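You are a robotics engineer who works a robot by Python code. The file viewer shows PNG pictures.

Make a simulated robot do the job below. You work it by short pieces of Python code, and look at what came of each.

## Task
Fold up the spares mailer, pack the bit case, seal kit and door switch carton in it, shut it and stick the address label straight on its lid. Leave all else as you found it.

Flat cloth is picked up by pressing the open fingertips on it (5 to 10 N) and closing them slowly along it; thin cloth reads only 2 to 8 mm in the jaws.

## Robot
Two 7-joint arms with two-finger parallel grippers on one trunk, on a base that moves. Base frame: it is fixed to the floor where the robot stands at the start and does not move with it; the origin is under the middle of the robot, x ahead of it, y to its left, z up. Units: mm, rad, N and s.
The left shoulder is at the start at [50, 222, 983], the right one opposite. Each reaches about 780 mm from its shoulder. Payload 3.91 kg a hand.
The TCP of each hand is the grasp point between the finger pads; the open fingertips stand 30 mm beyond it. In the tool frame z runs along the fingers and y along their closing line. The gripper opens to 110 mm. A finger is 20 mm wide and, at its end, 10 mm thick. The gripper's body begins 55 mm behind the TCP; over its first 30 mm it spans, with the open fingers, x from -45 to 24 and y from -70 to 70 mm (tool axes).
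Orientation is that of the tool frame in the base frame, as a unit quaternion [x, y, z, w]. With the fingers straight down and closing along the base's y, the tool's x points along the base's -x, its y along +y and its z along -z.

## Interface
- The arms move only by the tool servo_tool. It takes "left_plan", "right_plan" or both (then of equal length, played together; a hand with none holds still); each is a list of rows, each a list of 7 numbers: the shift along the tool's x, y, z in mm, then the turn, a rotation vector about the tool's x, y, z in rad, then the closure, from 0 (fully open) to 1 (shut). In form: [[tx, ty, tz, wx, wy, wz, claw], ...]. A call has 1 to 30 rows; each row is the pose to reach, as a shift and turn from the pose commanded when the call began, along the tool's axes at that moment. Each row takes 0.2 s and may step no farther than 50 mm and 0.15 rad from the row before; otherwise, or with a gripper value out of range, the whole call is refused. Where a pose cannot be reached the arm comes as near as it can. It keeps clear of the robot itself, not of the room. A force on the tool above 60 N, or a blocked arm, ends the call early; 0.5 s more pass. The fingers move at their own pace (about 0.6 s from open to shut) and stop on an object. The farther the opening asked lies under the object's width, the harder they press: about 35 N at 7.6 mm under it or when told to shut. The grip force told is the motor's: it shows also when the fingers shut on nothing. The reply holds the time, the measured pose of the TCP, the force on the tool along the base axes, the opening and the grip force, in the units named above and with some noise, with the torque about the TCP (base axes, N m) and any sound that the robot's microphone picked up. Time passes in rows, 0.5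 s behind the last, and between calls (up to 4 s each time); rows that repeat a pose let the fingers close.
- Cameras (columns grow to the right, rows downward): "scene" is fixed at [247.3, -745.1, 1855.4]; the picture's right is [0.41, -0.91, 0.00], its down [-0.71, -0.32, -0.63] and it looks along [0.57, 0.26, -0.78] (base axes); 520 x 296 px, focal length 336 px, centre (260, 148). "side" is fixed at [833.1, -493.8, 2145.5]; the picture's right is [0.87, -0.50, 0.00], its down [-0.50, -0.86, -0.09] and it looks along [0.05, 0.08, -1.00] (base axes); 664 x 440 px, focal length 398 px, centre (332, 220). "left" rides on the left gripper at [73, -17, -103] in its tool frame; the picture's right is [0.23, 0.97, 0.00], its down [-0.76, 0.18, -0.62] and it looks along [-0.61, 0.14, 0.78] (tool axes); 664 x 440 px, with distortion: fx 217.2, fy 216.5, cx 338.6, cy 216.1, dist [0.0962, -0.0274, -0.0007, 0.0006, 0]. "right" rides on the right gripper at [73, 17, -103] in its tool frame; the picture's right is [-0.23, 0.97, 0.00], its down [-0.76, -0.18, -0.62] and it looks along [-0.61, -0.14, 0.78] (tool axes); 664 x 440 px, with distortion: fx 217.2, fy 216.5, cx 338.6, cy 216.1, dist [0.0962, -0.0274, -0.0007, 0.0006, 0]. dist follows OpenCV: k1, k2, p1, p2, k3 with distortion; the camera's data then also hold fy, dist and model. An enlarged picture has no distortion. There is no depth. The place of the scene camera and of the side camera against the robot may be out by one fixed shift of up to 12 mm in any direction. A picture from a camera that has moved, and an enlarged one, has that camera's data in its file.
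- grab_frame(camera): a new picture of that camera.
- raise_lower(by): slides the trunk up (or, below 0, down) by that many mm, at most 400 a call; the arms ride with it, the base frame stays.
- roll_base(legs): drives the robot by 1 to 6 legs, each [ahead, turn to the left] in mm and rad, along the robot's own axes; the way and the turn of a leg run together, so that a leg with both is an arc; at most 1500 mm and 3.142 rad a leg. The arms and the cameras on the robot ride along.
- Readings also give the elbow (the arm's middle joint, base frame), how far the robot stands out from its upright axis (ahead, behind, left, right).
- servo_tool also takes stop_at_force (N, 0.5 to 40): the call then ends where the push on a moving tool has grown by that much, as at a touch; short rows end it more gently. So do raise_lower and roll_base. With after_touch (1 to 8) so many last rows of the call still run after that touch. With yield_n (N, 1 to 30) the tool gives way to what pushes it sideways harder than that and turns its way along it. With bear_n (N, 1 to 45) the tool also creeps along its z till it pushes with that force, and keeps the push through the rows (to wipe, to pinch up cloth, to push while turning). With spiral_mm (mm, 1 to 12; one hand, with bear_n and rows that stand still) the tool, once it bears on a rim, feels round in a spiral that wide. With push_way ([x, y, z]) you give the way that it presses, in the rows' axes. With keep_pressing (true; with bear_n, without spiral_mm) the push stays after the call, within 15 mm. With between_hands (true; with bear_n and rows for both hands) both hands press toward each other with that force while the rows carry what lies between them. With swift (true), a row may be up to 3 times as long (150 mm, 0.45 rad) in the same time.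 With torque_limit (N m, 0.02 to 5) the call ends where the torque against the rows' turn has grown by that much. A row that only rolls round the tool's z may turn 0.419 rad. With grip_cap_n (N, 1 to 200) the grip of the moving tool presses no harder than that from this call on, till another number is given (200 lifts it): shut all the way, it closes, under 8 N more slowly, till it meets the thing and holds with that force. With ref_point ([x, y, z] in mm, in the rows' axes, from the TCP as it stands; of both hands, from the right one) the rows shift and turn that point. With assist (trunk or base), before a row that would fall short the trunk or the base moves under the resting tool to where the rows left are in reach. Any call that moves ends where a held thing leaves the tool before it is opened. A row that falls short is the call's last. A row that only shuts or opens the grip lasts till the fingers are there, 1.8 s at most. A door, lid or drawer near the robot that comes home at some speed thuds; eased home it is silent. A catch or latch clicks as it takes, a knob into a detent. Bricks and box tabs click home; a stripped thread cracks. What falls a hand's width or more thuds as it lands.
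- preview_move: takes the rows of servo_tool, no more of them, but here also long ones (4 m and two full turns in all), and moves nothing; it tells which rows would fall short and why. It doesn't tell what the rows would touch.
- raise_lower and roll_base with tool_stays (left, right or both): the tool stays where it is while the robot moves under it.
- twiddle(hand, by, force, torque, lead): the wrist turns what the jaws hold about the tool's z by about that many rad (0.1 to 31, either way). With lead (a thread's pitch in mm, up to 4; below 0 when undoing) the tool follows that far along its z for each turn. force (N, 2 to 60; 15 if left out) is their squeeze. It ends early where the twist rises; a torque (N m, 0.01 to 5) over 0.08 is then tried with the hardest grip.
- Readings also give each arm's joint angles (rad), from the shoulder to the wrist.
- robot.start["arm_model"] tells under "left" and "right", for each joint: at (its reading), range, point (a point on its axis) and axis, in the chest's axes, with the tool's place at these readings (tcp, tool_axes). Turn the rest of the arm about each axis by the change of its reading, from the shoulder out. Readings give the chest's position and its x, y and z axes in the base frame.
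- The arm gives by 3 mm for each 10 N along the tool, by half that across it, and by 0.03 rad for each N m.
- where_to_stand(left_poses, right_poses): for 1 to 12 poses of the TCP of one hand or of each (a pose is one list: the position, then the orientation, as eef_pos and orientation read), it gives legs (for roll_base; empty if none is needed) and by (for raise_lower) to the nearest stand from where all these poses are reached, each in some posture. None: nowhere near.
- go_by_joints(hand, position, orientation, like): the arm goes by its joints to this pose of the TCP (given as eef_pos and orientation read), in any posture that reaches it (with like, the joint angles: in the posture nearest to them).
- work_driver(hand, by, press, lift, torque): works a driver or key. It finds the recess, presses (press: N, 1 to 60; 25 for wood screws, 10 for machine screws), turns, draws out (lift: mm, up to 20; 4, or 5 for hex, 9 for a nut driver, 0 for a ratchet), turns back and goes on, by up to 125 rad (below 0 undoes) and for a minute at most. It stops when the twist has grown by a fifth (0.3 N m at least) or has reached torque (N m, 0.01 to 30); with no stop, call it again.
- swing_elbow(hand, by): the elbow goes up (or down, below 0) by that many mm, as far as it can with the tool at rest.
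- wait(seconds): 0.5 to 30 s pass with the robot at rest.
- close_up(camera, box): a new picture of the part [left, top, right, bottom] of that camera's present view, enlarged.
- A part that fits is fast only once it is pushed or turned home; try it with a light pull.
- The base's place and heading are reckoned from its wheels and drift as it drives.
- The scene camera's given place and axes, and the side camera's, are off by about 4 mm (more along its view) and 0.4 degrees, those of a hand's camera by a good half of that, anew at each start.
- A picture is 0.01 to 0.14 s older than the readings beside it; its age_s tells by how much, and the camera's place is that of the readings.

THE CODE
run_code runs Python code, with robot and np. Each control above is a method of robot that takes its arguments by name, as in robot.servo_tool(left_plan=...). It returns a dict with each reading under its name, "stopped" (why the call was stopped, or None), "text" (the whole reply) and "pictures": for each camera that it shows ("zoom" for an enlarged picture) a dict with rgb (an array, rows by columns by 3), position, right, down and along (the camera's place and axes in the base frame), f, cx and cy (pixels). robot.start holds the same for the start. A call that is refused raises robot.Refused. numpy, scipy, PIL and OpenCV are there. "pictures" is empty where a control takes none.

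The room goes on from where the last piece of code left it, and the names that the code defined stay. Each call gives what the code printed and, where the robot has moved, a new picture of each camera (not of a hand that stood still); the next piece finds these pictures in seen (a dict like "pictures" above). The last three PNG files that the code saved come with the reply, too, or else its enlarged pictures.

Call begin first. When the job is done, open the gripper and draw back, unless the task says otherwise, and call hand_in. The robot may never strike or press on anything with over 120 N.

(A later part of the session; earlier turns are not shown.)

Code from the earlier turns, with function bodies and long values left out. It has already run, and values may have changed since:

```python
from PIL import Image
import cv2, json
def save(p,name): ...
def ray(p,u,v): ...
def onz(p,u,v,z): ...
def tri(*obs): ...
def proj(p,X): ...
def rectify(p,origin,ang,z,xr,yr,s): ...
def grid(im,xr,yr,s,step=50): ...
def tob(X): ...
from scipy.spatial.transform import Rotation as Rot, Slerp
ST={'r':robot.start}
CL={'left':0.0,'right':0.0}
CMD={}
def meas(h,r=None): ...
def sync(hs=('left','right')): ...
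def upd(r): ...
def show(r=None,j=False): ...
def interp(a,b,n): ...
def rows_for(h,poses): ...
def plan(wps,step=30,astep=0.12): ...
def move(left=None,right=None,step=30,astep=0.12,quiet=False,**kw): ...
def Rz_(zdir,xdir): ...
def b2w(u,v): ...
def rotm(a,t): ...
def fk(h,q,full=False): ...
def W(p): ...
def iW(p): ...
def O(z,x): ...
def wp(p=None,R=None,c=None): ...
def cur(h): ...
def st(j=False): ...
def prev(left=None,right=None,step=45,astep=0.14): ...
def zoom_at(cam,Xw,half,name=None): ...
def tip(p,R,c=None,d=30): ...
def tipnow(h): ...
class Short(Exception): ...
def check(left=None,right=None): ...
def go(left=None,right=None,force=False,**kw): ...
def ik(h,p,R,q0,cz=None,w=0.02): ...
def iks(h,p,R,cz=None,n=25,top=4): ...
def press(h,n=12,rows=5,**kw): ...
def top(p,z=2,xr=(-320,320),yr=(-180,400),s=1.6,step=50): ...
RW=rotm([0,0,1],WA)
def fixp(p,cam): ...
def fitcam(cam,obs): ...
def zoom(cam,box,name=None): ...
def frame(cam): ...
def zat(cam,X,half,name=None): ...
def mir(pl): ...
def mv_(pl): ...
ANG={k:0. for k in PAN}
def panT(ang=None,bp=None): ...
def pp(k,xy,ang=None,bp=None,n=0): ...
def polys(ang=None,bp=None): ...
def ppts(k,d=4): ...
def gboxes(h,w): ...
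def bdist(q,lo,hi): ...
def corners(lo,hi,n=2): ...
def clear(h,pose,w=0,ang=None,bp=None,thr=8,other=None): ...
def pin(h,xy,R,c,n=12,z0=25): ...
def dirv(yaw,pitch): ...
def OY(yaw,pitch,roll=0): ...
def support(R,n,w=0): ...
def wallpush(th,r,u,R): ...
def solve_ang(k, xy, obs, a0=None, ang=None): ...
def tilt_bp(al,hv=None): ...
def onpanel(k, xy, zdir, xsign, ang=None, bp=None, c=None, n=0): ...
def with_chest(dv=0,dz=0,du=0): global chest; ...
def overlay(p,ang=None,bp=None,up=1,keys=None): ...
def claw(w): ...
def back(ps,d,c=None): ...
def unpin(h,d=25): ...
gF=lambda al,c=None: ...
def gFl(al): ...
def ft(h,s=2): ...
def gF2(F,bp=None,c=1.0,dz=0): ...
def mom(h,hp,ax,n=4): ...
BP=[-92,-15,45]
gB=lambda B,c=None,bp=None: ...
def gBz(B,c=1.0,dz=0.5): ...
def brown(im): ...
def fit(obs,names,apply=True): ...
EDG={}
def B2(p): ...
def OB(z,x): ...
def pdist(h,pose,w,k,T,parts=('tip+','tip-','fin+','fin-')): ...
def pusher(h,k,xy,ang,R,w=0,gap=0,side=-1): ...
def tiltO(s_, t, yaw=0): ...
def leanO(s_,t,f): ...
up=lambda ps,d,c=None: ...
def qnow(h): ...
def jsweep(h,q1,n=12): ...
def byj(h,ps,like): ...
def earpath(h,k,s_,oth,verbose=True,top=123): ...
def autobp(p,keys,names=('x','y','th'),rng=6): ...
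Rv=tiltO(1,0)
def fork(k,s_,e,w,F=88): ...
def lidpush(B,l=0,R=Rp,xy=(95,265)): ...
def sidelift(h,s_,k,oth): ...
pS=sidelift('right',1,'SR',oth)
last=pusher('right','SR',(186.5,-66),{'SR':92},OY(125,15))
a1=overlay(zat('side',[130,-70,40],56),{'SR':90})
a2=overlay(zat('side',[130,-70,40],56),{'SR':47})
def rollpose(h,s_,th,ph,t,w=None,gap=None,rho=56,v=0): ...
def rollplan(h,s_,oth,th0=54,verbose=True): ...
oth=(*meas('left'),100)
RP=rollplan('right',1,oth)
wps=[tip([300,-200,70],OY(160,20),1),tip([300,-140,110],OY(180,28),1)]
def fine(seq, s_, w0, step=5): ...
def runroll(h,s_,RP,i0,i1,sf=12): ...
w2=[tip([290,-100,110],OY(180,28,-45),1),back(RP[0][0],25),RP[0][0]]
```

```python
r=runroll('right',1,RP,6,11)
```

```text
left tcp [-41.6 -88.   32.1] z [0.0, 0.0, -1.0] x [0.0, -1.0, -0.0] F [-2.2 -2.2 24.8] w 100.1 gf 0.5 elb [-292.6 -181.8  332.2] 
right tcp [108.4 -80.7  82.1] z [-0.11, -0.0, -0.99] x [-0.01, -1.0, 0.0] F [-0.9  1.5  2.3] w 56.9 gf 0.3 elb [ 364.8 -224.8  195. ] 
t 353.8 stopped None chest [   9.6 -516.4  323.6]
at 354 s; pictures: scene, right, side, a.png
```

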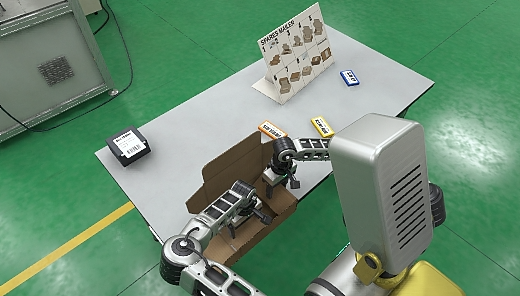

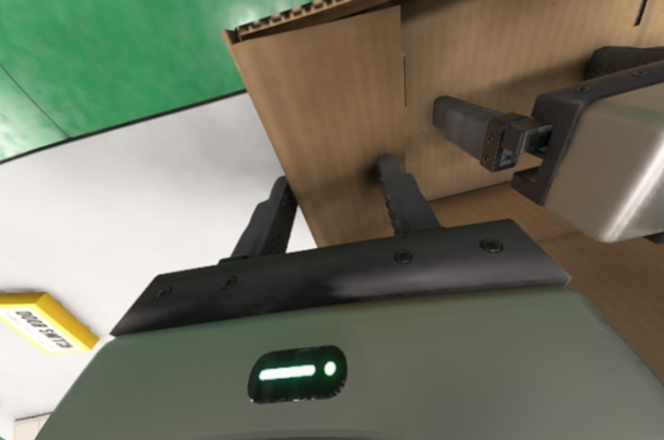

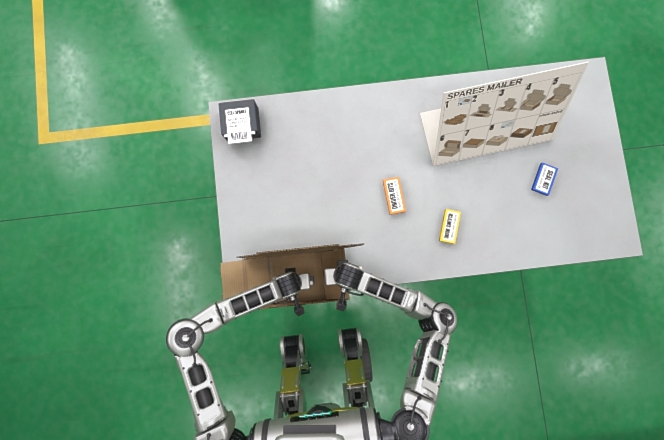

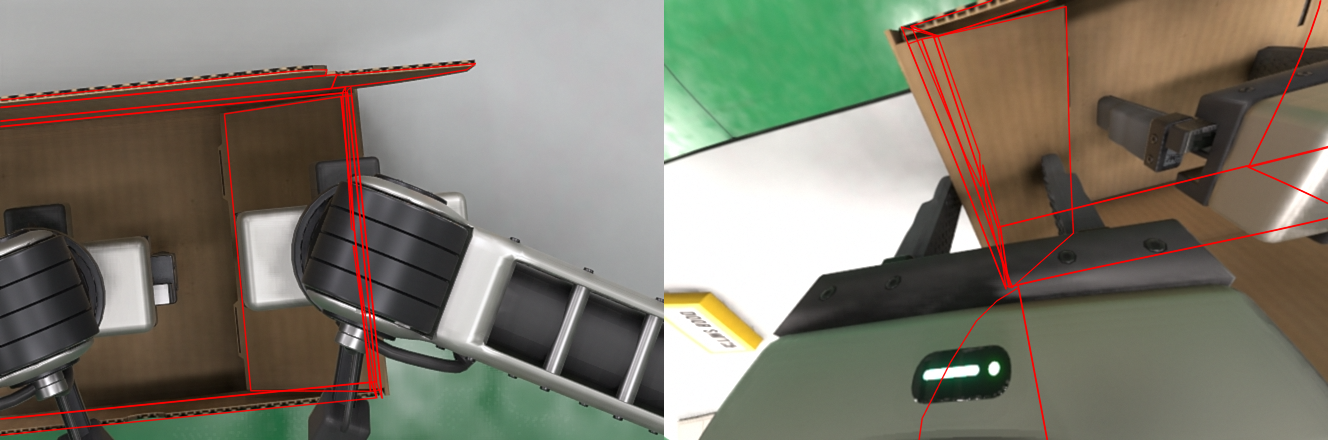

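```python
r=runroll('right',1,RP,11,14)
```

```text
left tcp [-41.5 -88.   32.1] z [0.0, 0.0, -1.0] x [0.0, -1.0, -0.0] F [-1.6 -2.  24.3] w 100.1 gf 0.2 elb [-289.5 -183.   333.5] 
right tcp [114.4 -81.8  60.5] z [0.01, -0.0, -1.0] x [-0.01, -1.0, 0.0] F [-1.1  0.6  3.9] w 27.7 gf 1.1 elb [ 359.  -221.4  204.1] 
t 355.9 stopped None chest [   9.6 -516.5  323. ]
at 356 s; pictures: scene, right, side, a.png
```

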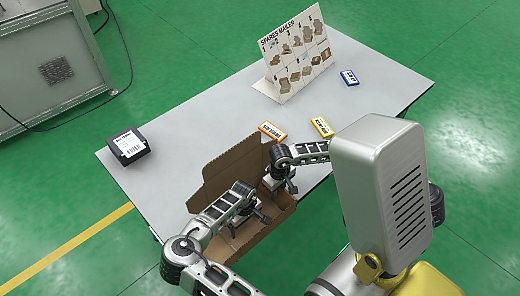

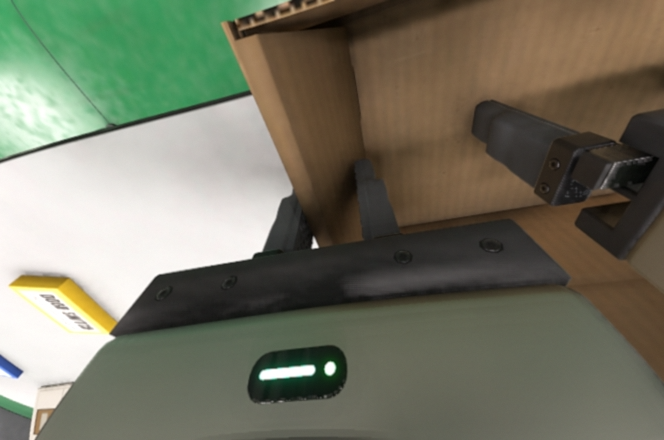

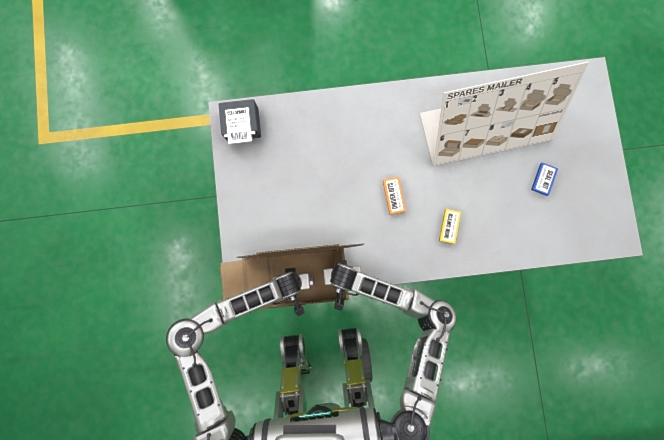

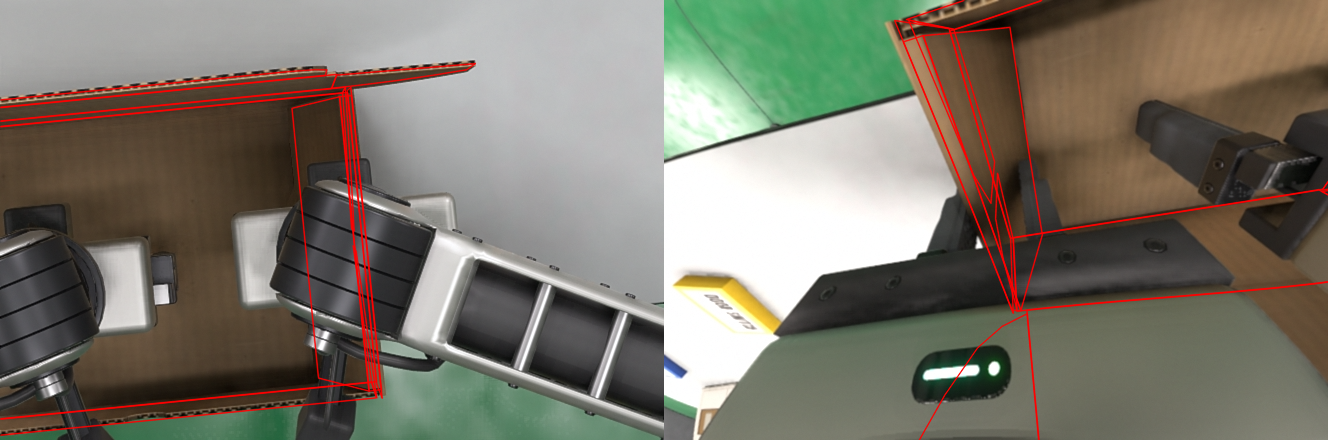

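```python
def snd(r):
    for l in r['text'].split('\n'):
        if any(k in l.lower() for k in ('sound','click','thud','heard','microphone','crack')): print('SOUND',l)
r=runroll('right',1,RP,14,16); snd(r); print([k for k in r if k not in robot.start])
ps=tip(B2([122.8,0,23]),leanO(1,0,0),claw(6))
r=move(right=[ps]*4); st(); snd(r)
Image.fromarray(np.hstack([overlay(zat('side',[110,-70,40],56),RP[-1][1]),np.asarray(frame('right')['rgb'])])).save('a.png')
zoom('left',[0,60,200,260],'b')
```

```text
! right off by 7.7 0.032 stopped stopped in row 4 (right hand): the force on the tool changed by as much as was asked; the commanded pose now lies on the row's line, as far along as the tool got
left tcp [-41.5 -88.   32.1] z [0.0, 0.0, -1.0] x [0.0, -1.0, -0.0] F [-2.8 -1.2 24.6] w 100.1 gf 0.1 elb [-289.5 -183.   333.5] 
right tcp [122.4 -82.1  60.9] z [-0.03, 0.0, -1.0] x [-0.0, -1.0, -0.0] F [ 3.2 -1.9  2.7] w 16.4 gf 27.5 elb [ 371.2 -227.9  205.1] 
t 357.4 stopped stopped in row 4 (right hand): the force on the tool changed by as much as was asked; the commanded pose now lies on the row's line, as far along as the tool got chest [  10.  -516.6  322.9]
['left_still pressing with', "right joints allow a turn about the tool's z of", 'stopped in row 4 (right hand)']
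! right off by 8.4 0.005 stopped None
left tcp [-41.5 -88.1  32.1] z [-0.0, 0.01, -1.0] x [-0.0, -1.0, -0.01] F [-3.  -1.3 25.2] w 100.1 gf 0.0 elb [-289.5 -183.   333.5] 
right tcp [120.7 -81.9  61.2] z [-0.0, 0.0, -1.0] x [-0.0, -1.0, -0.0] F [ 5.7 -5.8 18.1] w 16.4 gf 27.0 elb [ 365.7 -224.3  204.2] 
t 358.3 stopped None chest [  10.1 -517.7  323. ]
at 358 s; pictures: scene, right, side, a.png, b.png
```

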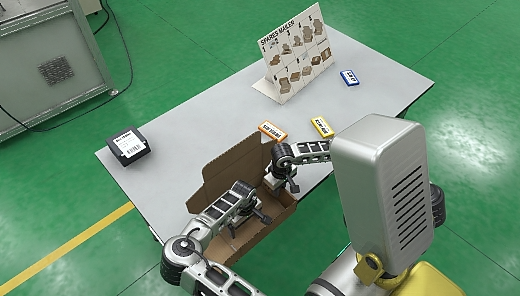

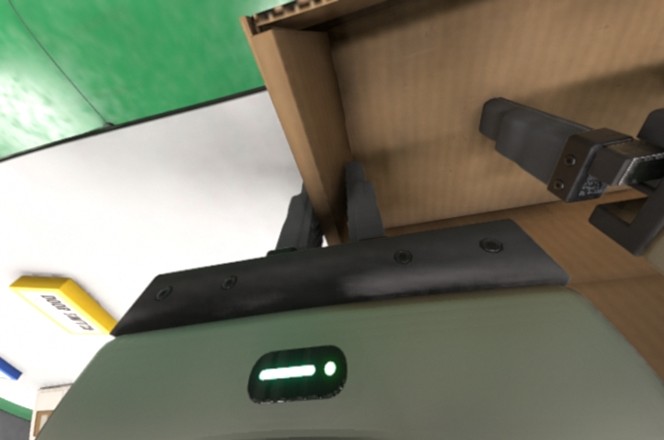

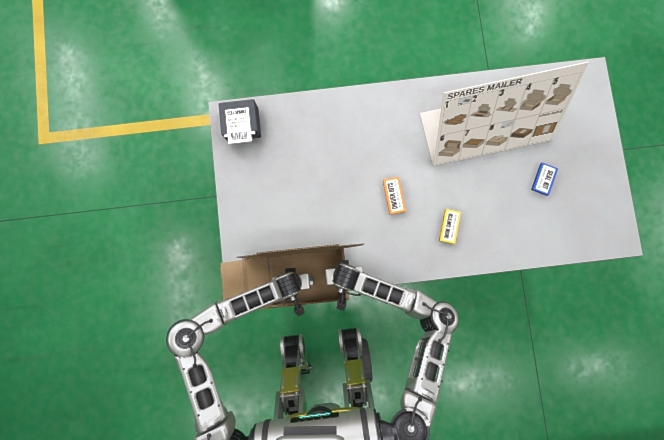

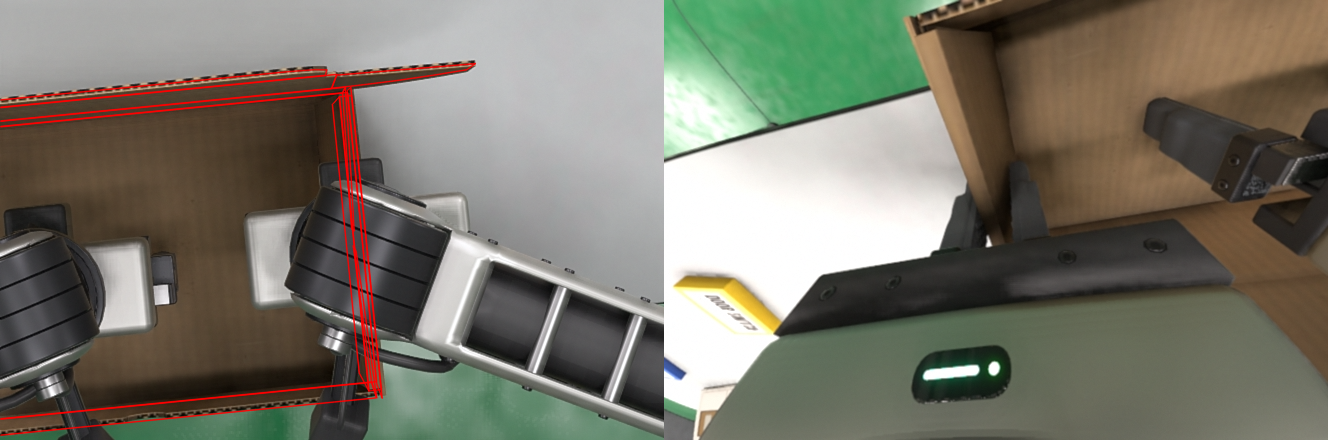

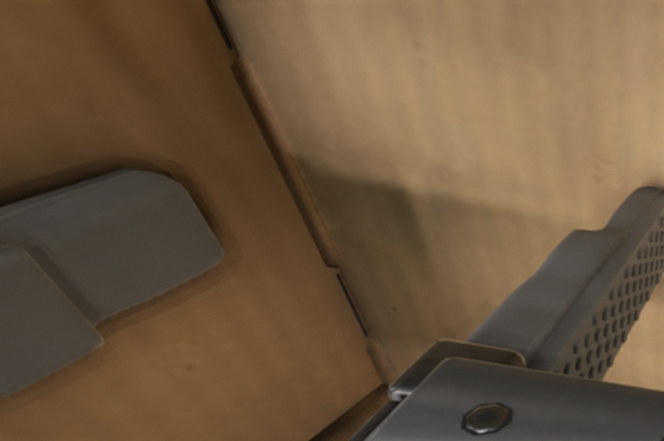

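```python
sync(['right'])
move(right=[tip(B2([120,0,38]),leanO(1,0,0),claw(6))],quiet=True); st(); sync(['right'])
move(right=[tip(B2([117.5,0,33]),leanO(1,0,0),claw(23))]*3,quiet=True); st(); snd(ST['r'])
A={'SR':90,'MR':85,'IR':85}
pl_=zat('left',B2([110,0,10]),75); Image.fromarray(np.hstack([np.asarray(pl_['rgb']),overlay(pl_,A,keys=['IR','base'])])).save('a.png')
pr_=zat('right',B2([115,-60,40]),110); Image.fromarray(np.hstack([np.asarray(pr_['rgb']),overlay(pr_,A,keys=['IR','MR','SR','base'])])).save('b.png')
```

```text
left tcp [-41.5 -88.   32.1] z [0.0, 0.0, -1.0] x [-0.0, -1.0, -0.0] F [-3.7 -2.1 24.6] w 100.1 gf 0.2 elb [-289.5 -183.   333.5] 
right tcp [120.7 -81.8  61.2] z [0.0, 0.0, -1.0] x [-0.01, -1.0, 0.0] F [ 6.3 -2.4  5.8] w 16.4 gf 27.1 elb [ 365.7 -224.3  204.2] 
t 359.0 stopped None chest [  10.3 -516.3  323.5]
left tcp [-41.5 -88.   32.1] z [0.0, 0.0, -1.0] x [-0.0, -1.0, -0.0] F [-3.8 -2.7 24.2] w 100.1 gf 0.2 elb [-289.5 -183.   333.5] 
right tcp [118.4 -81.9  58.2] z [0.02, -0.0, -1.0] x [-0.01, -1.0, 0.0] F [ 6.4 -3.5  0.1] w 22.3 gf 4.2 elb [ 363.4 -219.3  205.8] 
t 359.7 stopped None chest [  10.3 -515.9  323.6]
at 360 s; pictures: scene, right, side, a.png, b.png
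```

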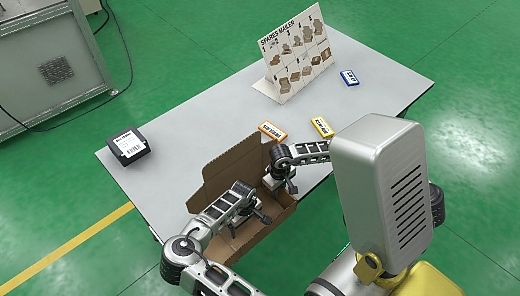

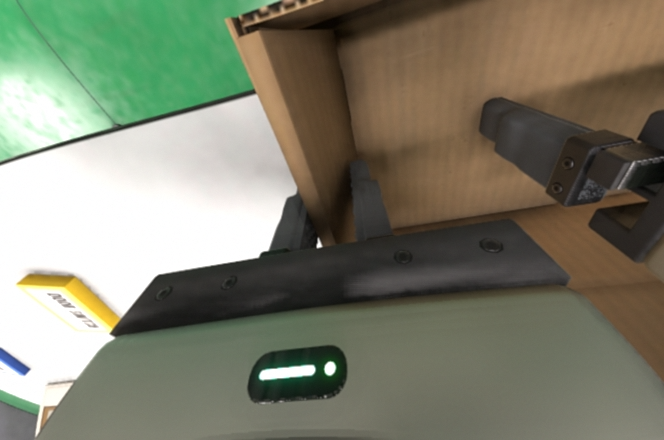

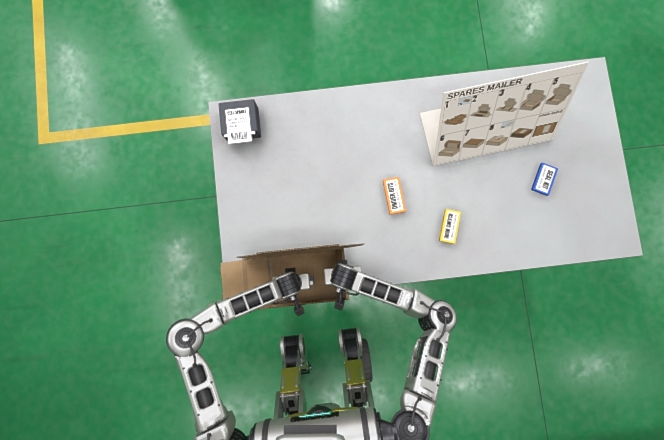

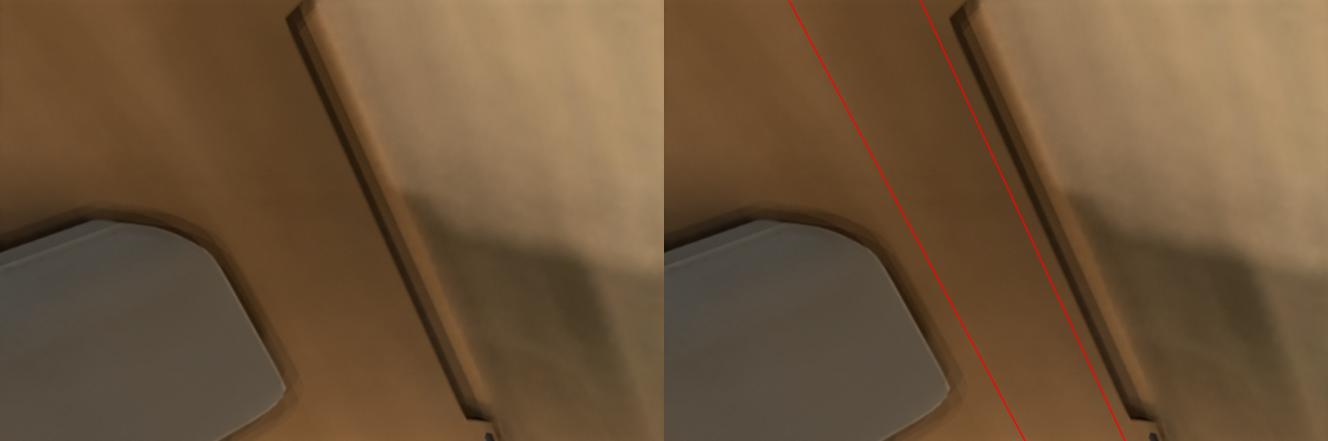

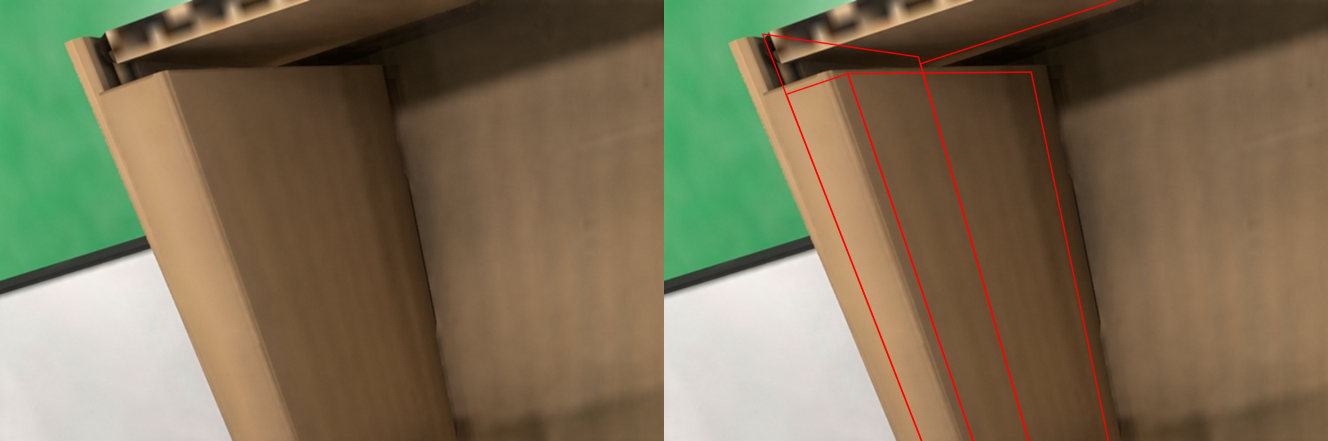

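```python
def sq(s_,w,z,so=132.6,t=-2): return tip(B2([s_*(so-w/2),0,z]),leanO(s_,t,0),claw(w))
sync(['right'])
move(right=[sq(1,30,28)]*2,quiet=True); move(right=[sq(1,30,10)],step=4,stop_at_force=8); st()
for w,z in ((26,10),(22,10.3),(18.5,11),(15,12)):
    r=move(right=[sq(1,w,z)]*2); print(w,iW(meas('right')[0]),'F',RW.T@np.array(r['right_contact_force']),'w',r['right_width'],'gf',r['right_finger_force']); snd(r)
pl_=zoom('left',[0,60,200,260],'b')
```

```text
! right off by 16.0 0.004 stopped stopped in row 3 (right hand): the force on the tool changed by as much as was asked; the commanded pose now lies on the row's line, as far along as the tool got
left tcp [-41.5 -87.9  32.1] z [0.0, 0.0, -1.0] x [-0.0, -1.0, -0.0] F [-2.7 -2.5 24.4] w 100.1 gf 0.2 elb [-289.5 -183.   333.5] 
right tcp [113.1 -81.4  55.7] z [0.03, 0.0, -1.0] x [-0.0, -1.0, -0.0] F [ 2.8  1.8 -0.6] w 30.6 gf 2.3 elb [ 359.5 -218.4  204.7] 
t 361.4 stopped stopped in row 3 (right hand): the force on the tool changed by as much as was asked; the commanded pose now lies on the row's line, as far along as the tool got chest [  10.7 -516.5  322.2]
26 [116.5 -81.   45.8] F [-1.  -0.   7.3] w 25.9 gf 4.3
22 [117.4 -80.5  46.6] F [-1.1  0.6  7.2] w 22.9 gf 7.3
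18.5 [118.6 -81.1  45.6] F [-2.7  1.8  6.1] w 20.1 gf 11.1
15 [120.3 -80.4  46.7] F [-3.6  1.3  3.7] w 17.9 gf 13.6
at 364 s; pictures: scene, right, side, b.png
```

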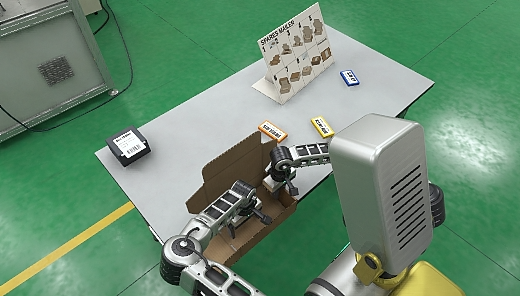

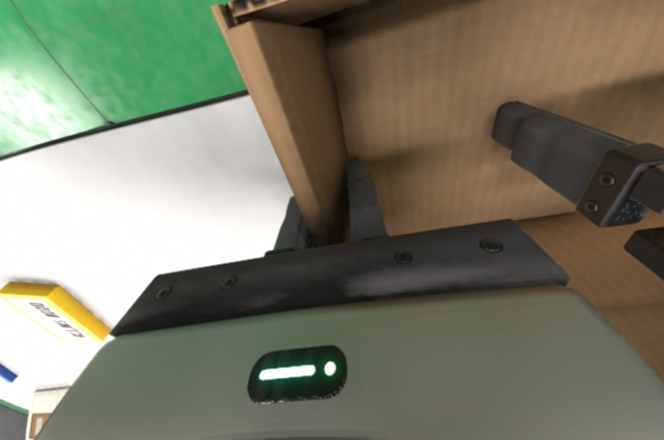

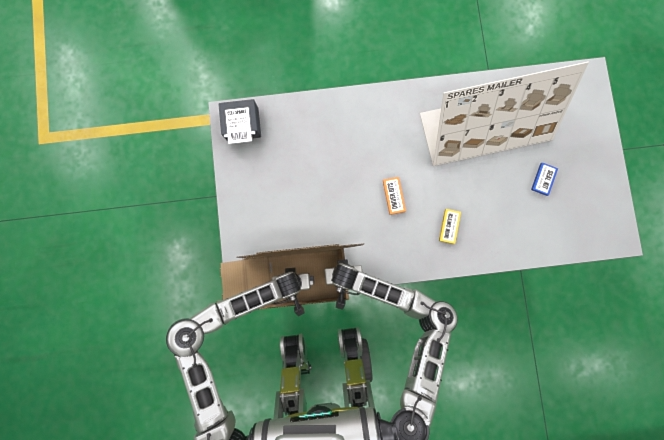

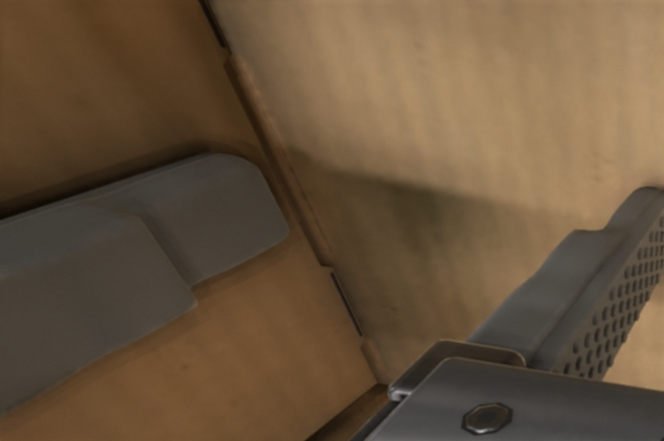

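```python
def lines(p,segs,up=1):
    im=np.asarray(p['rgb']).astype(np.uint8).copy()
    if up!=1: im=cv2.resize(im,None,fx=up,fy=up,interpolation=cv2.INTER_CUBIC)
    for a_,b_,col in segs:
        uv=(proj(p,[W(B2(x)) for x in np.linspace(a_,b_,10)])+0.5)*up-0.5; cv2.polylines(im,[(uv*16).astype(np.int32)],False,col,1,cv2.LINE_AA,4)
    return im
segs=[((s,-80,2),(s,80,2),c) for s,c in ((105,(0,0,255)),(110,(0,255,0)),(117.7,(255,0,0)))]
pl_=zoom('left',[0,20,220,260]); pr_=zoom('right',[200,0,420,150])
Image.fromarray(np.hstack([lines(pl_,segs),lines(pr_,segs)[:440]])).save('a.png') if np.shape(pl_['rgb'])[0]==440 else Image.fromarray(np.hstack([lines(pl_,segs)[:440],lines(pr_,segs)[:440]])).save('a.png')
pz=zat('side',[110,-80,40],56); Image.fromarray(overlay(pz,{'SR':90,'MR':86,'IR':86},up=1.6)).save('b.png')
Image.fromarray(lines(frame('left'),segs+[((-117.7,-59,2),(-117.7,-26,2),(255,0,0)),((-122.7,-59,2),(-122.7,-26,2),(255,0,0))],up=1.6)).save('c.png')
```

```text
at 364 s; pictures: a.png, b.png, c.png
```

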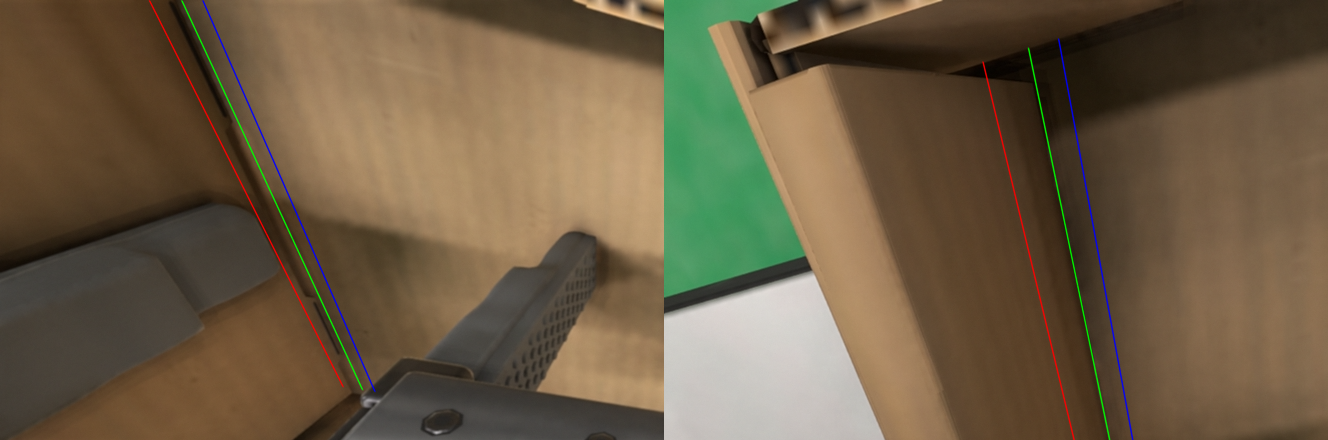

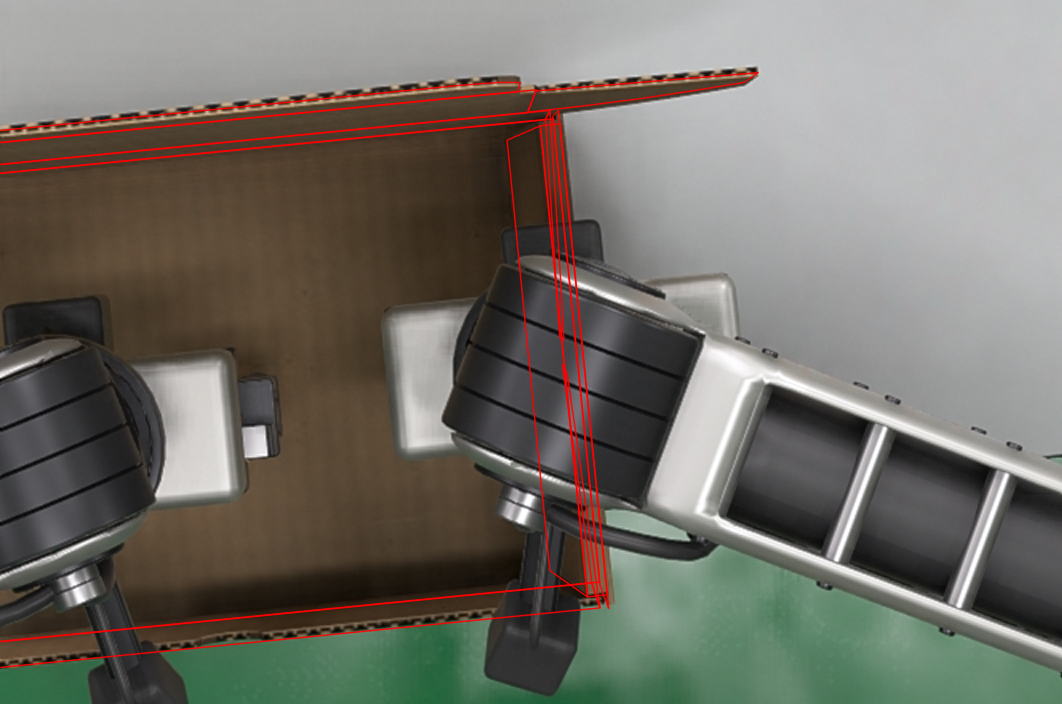

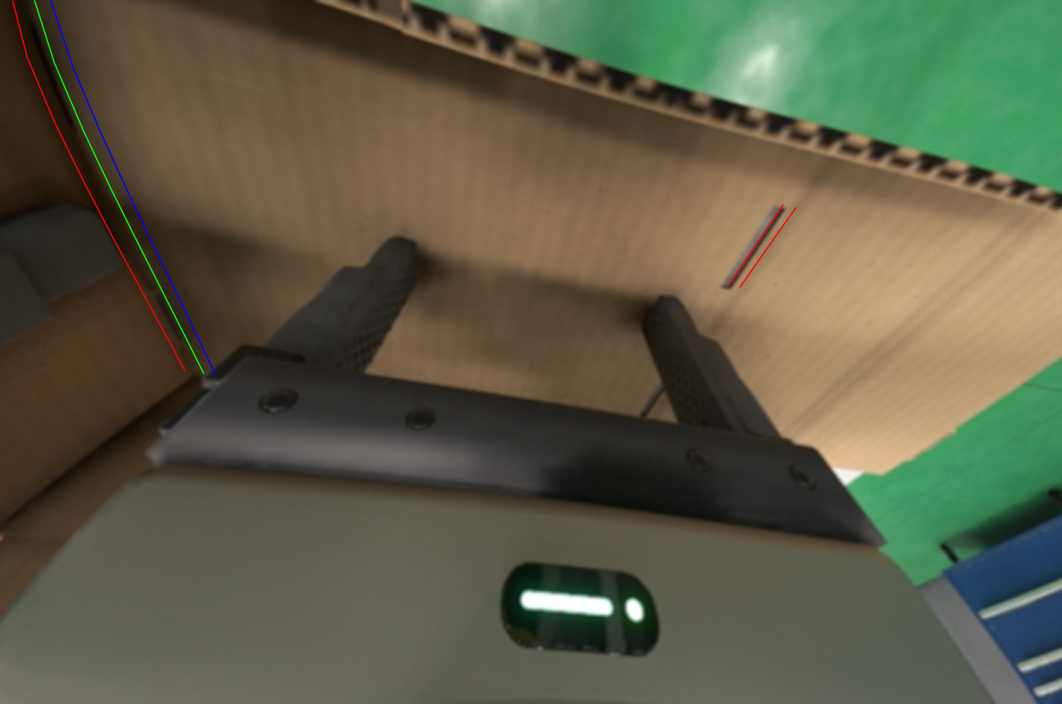

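```python
def rel(h,d,w=None,n=2,rv=None,**kw):
    p,R=CMD[h]; R2=R if rv is None else Rot.from_rotvec(RW@np.radians(rv)).as_matrix()@R
    pose=(p+RW@np.array(d,float),R2,CL[h] if w is None else claw(w))
    r=upd(robot.servo_tool(**{h+'_plan':rows_for(h,[pose]*n)},**kw)); CMD[h]=pose[:2]; CL[h]=pose[2]
    if r['stopped']: sync([h]); print(r['stopped'])
    print(h,'tip',tipnow(h),'F',RW.T@np.array(r[h+'_contact_force']),'w',r[h+'_width'],'gf',r[h+'_finger_force']); snd(r); return r
rel('right',[3,0,3],11.5)
rel('right',[3,0,2],8)
pl_=zoom('left',[0,20,220,260]); Image.fromarray(lines(pl_,segs)).save('a.png'); st()
```

```text
right tip [123.6 -80.2  16.4] F [-5.7  3.1 -1.9] w 12.5 gf 9.4
right tip [126.8 -81.8  16.6] F [-6.5  1.5 -4.7] w 9.5 gf 8.1
left tcp [-40.2 -88.3  32.1] z [-0.0, 0.0, -1.0] x [-0.01, -1.0, -0.0] F [ 1.1 -2.8 24.5] w 100.0 gf 0.0 elb [-290.2 -181.7  331.2] 
right tcp [126.3 -81.8  46.6] z [0.02, 0.0, -1.0] x [-0.0, -1.0, -0.0] F [-6.5  1.5 -4.7] w 9.5 gf 8.1 elb [ 369.6 -227.3  205.1] 
t 365.5 stopped None chest [  10.4 -516.3  322.3]
at 366 s; pictures: scene, right, side, a.png
```

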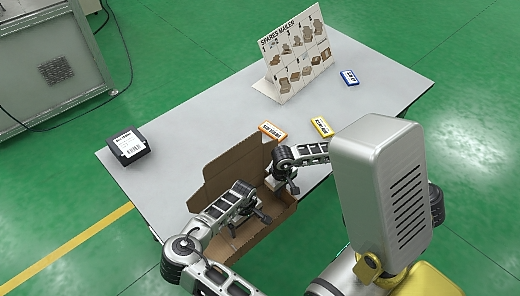

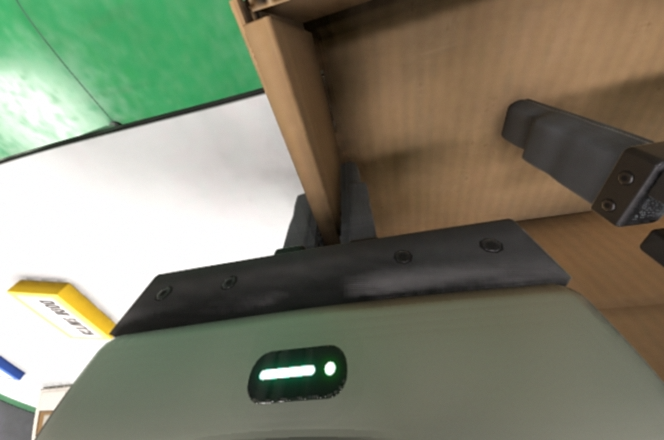

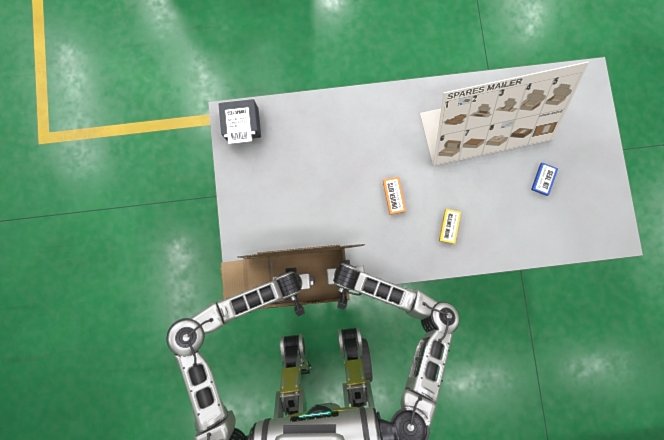

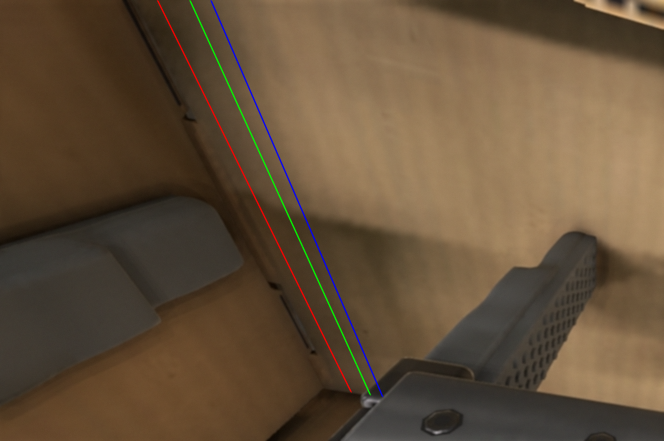

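```python
print([l for l in ST['r']['text'].split('\n') if not l.startswith(('left_','right_'))])
r=rel('right',[-1,0,-6],4.5,n=3); print([l for l in r['text'].split('\n') if not l.startswith(('left_','right_'))])
a1=np.asarray(zoom('left',[10,40,120,150])['rgb']); a2=np.asarray(zoom('right',[270,20,400,150])['rgb'])
Image.fromarray(np.hstack([a1[:440],a2[:440]])).save('a.png')
```

```text
['t: 365.5', "right joints allow a turn about the tool's z of: [5.061, -1.047]", 'trunk travel left (down, up): [-366.0, 116.0]', 'robot x, y, heading: [544.5, -884.5, 1.162]', 'stands out: [477.0, 293.0, 361.0, 433.0]', 'chest position: [544.6, -888.4, 1123.3]', 'chest axes: [[0.3993, 0.9168, 0.0015], [-0.9168, 0.3993, -0.0002], [-0.0007, -0.0013, 1.0]]']
right tip [126.4 -81.7  16.6] F [-4.6  0.1  8.2] w 9.0 gf 18.3
['t: 366.2', "right joints allow a turn about the tool's z of: [5.236, -1.047]", 'trunk travel left (down, up): [-366.0, 116.0]', 'robot x, y, heading: [544.5, -884.6, 1.162]', 'stands out: [477.0, 293.0, 360.0, 433.0]', 'chest position: [544.3, -889.2, 1123.5]', 'chest axes: [[0.3993, 0.9168, 0.0026], [-0.9168, 0.3993, -0.0002], [-0.0012, -0.0023, 1.0]]']
at 366 s; pictures: scene, side, a.png
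```

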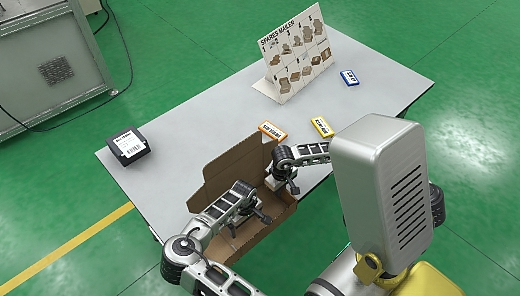

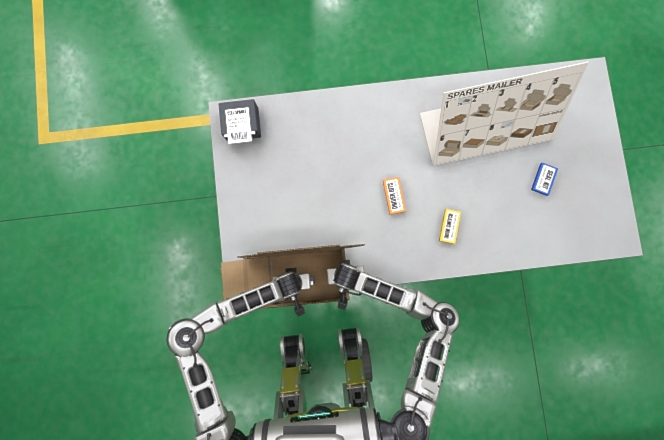

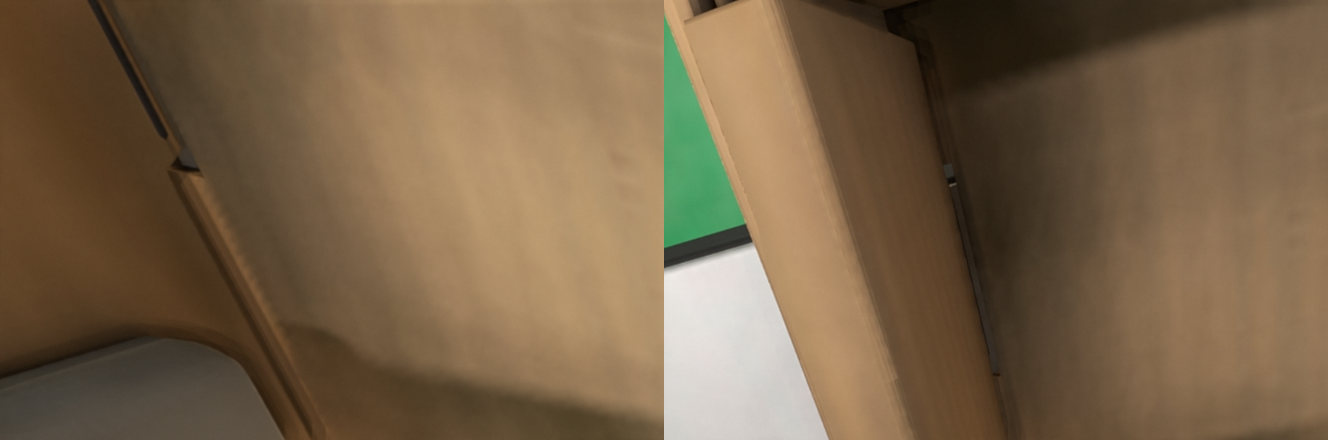

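```python
rel('right',[-1.5,0,2],13); rel('right',[-2,0,0],19); rel('right',[-2,0,0],28,n=3)
a1=np.asarray(zoom('left',[0,20,200,240])['rgb']); a2=np.asarray(zoom('right',[200,0,420,200])['rgb'])
Image.fromarray(np.hstack([a1[:440],a2[:440]])).save('a.png')
```

```text
right tip [127.2 -81.   13.2] F [-0.8 -0.7  0.7] w 13.4 gf 0.6
right tip [126.7 -82.7  14. ] F [-0.7  1.1 -0.5] w 19.1 gf 0.0
SOUND heard: click, click
right tip [123.4 -81.6  13.4] F [-0.1  0.4  0.2] w 28.4 gf 0.0
at 369 s; pictures: scene, right, side, a.png
```

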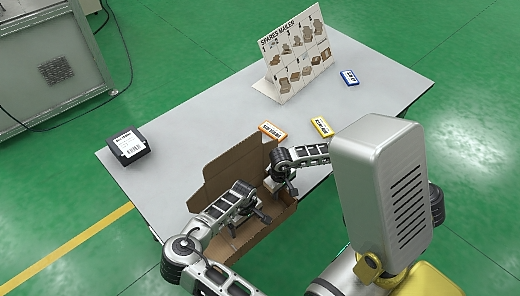

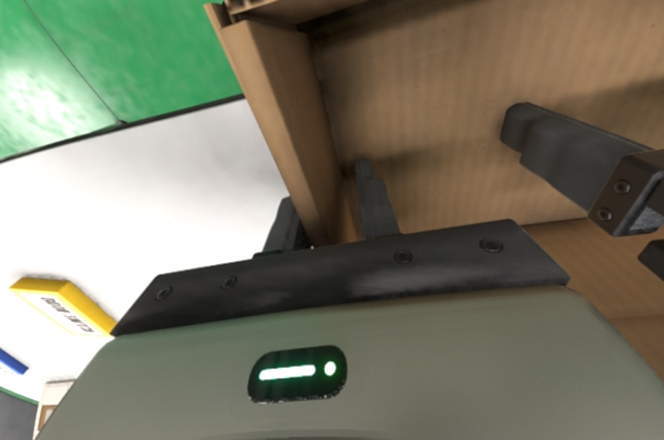

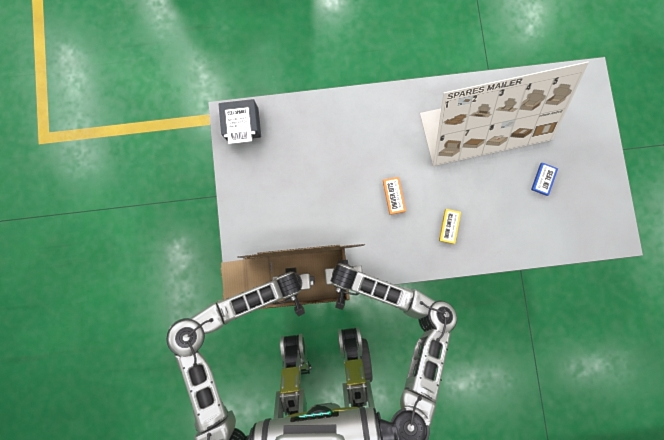

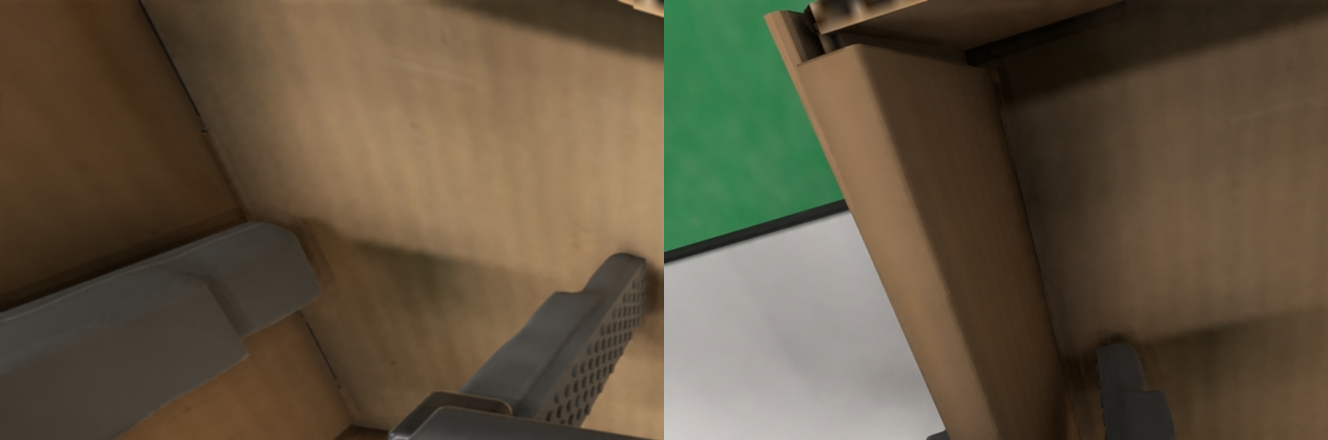

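```python
ANG.update({'SR':90,'MR':90,'IR':90,'FR':90,'BR':90})
sync(['right']); go(right=[tip(B2([126,0,14]),leanO(1,0,0),claw(40))]*2); go(right=[tip(B2([126,0,120]),leanO(1,0,0),claw(40))],step=15); go(right=[tip([270,-150,130],leanO(1,0,0),claw(100))])
unpin('left',20); go(left=[tip(B2([-42,-10,125]),Rv,claw(100))]); go(left=[tip([-330,-230,130],Rv,1)]); st(True)
p=zat('side',[0,-60,0],130); autobp(p,EDG['L'],names=('x','y','th'),rng=9)
Image.fromarray(overlay(zat('side',[-50,-80,0],75),up=1.7)).save('a.png')
Image.fromarray(np.asarray(zat('scene',[0,-80,80],70)['rgb'])).save('b.png')
```

```text
left tcp [-326.3 -231.9  161.8] z [0.01, 0.0, -1.0] x [-0.01, -1.0, -0.0] F [0.5 0.3 0.2] w 0.0 gf 25.8 elb [-510.5 -454.2  324.5] ('q', [2.016, 1.569, -1.899, 2.344, -1.487, 1.646, -2.386])
right tcp [ 269.5 -147.   158.7] z [0.0, -0.0, -1.0] x [-0.0, -1.0, 0.0] F [-0.8 -0.4  0.6] w 100.2 gf 0.0 elb [ 491.6 -321.8  297.6] ('q', [1.316, 1.152, -1.187, 2.133, -1.576, 1.754, -2.161])
t 378.2 stopped None chest [   9.6 -514.6  324.7]
{'x': 1.8, 'y': -78.5, 'th': 0.1} n 34 med 0.37
at 378 s; pictures: scene, right, left, side, a.png, b.png
```

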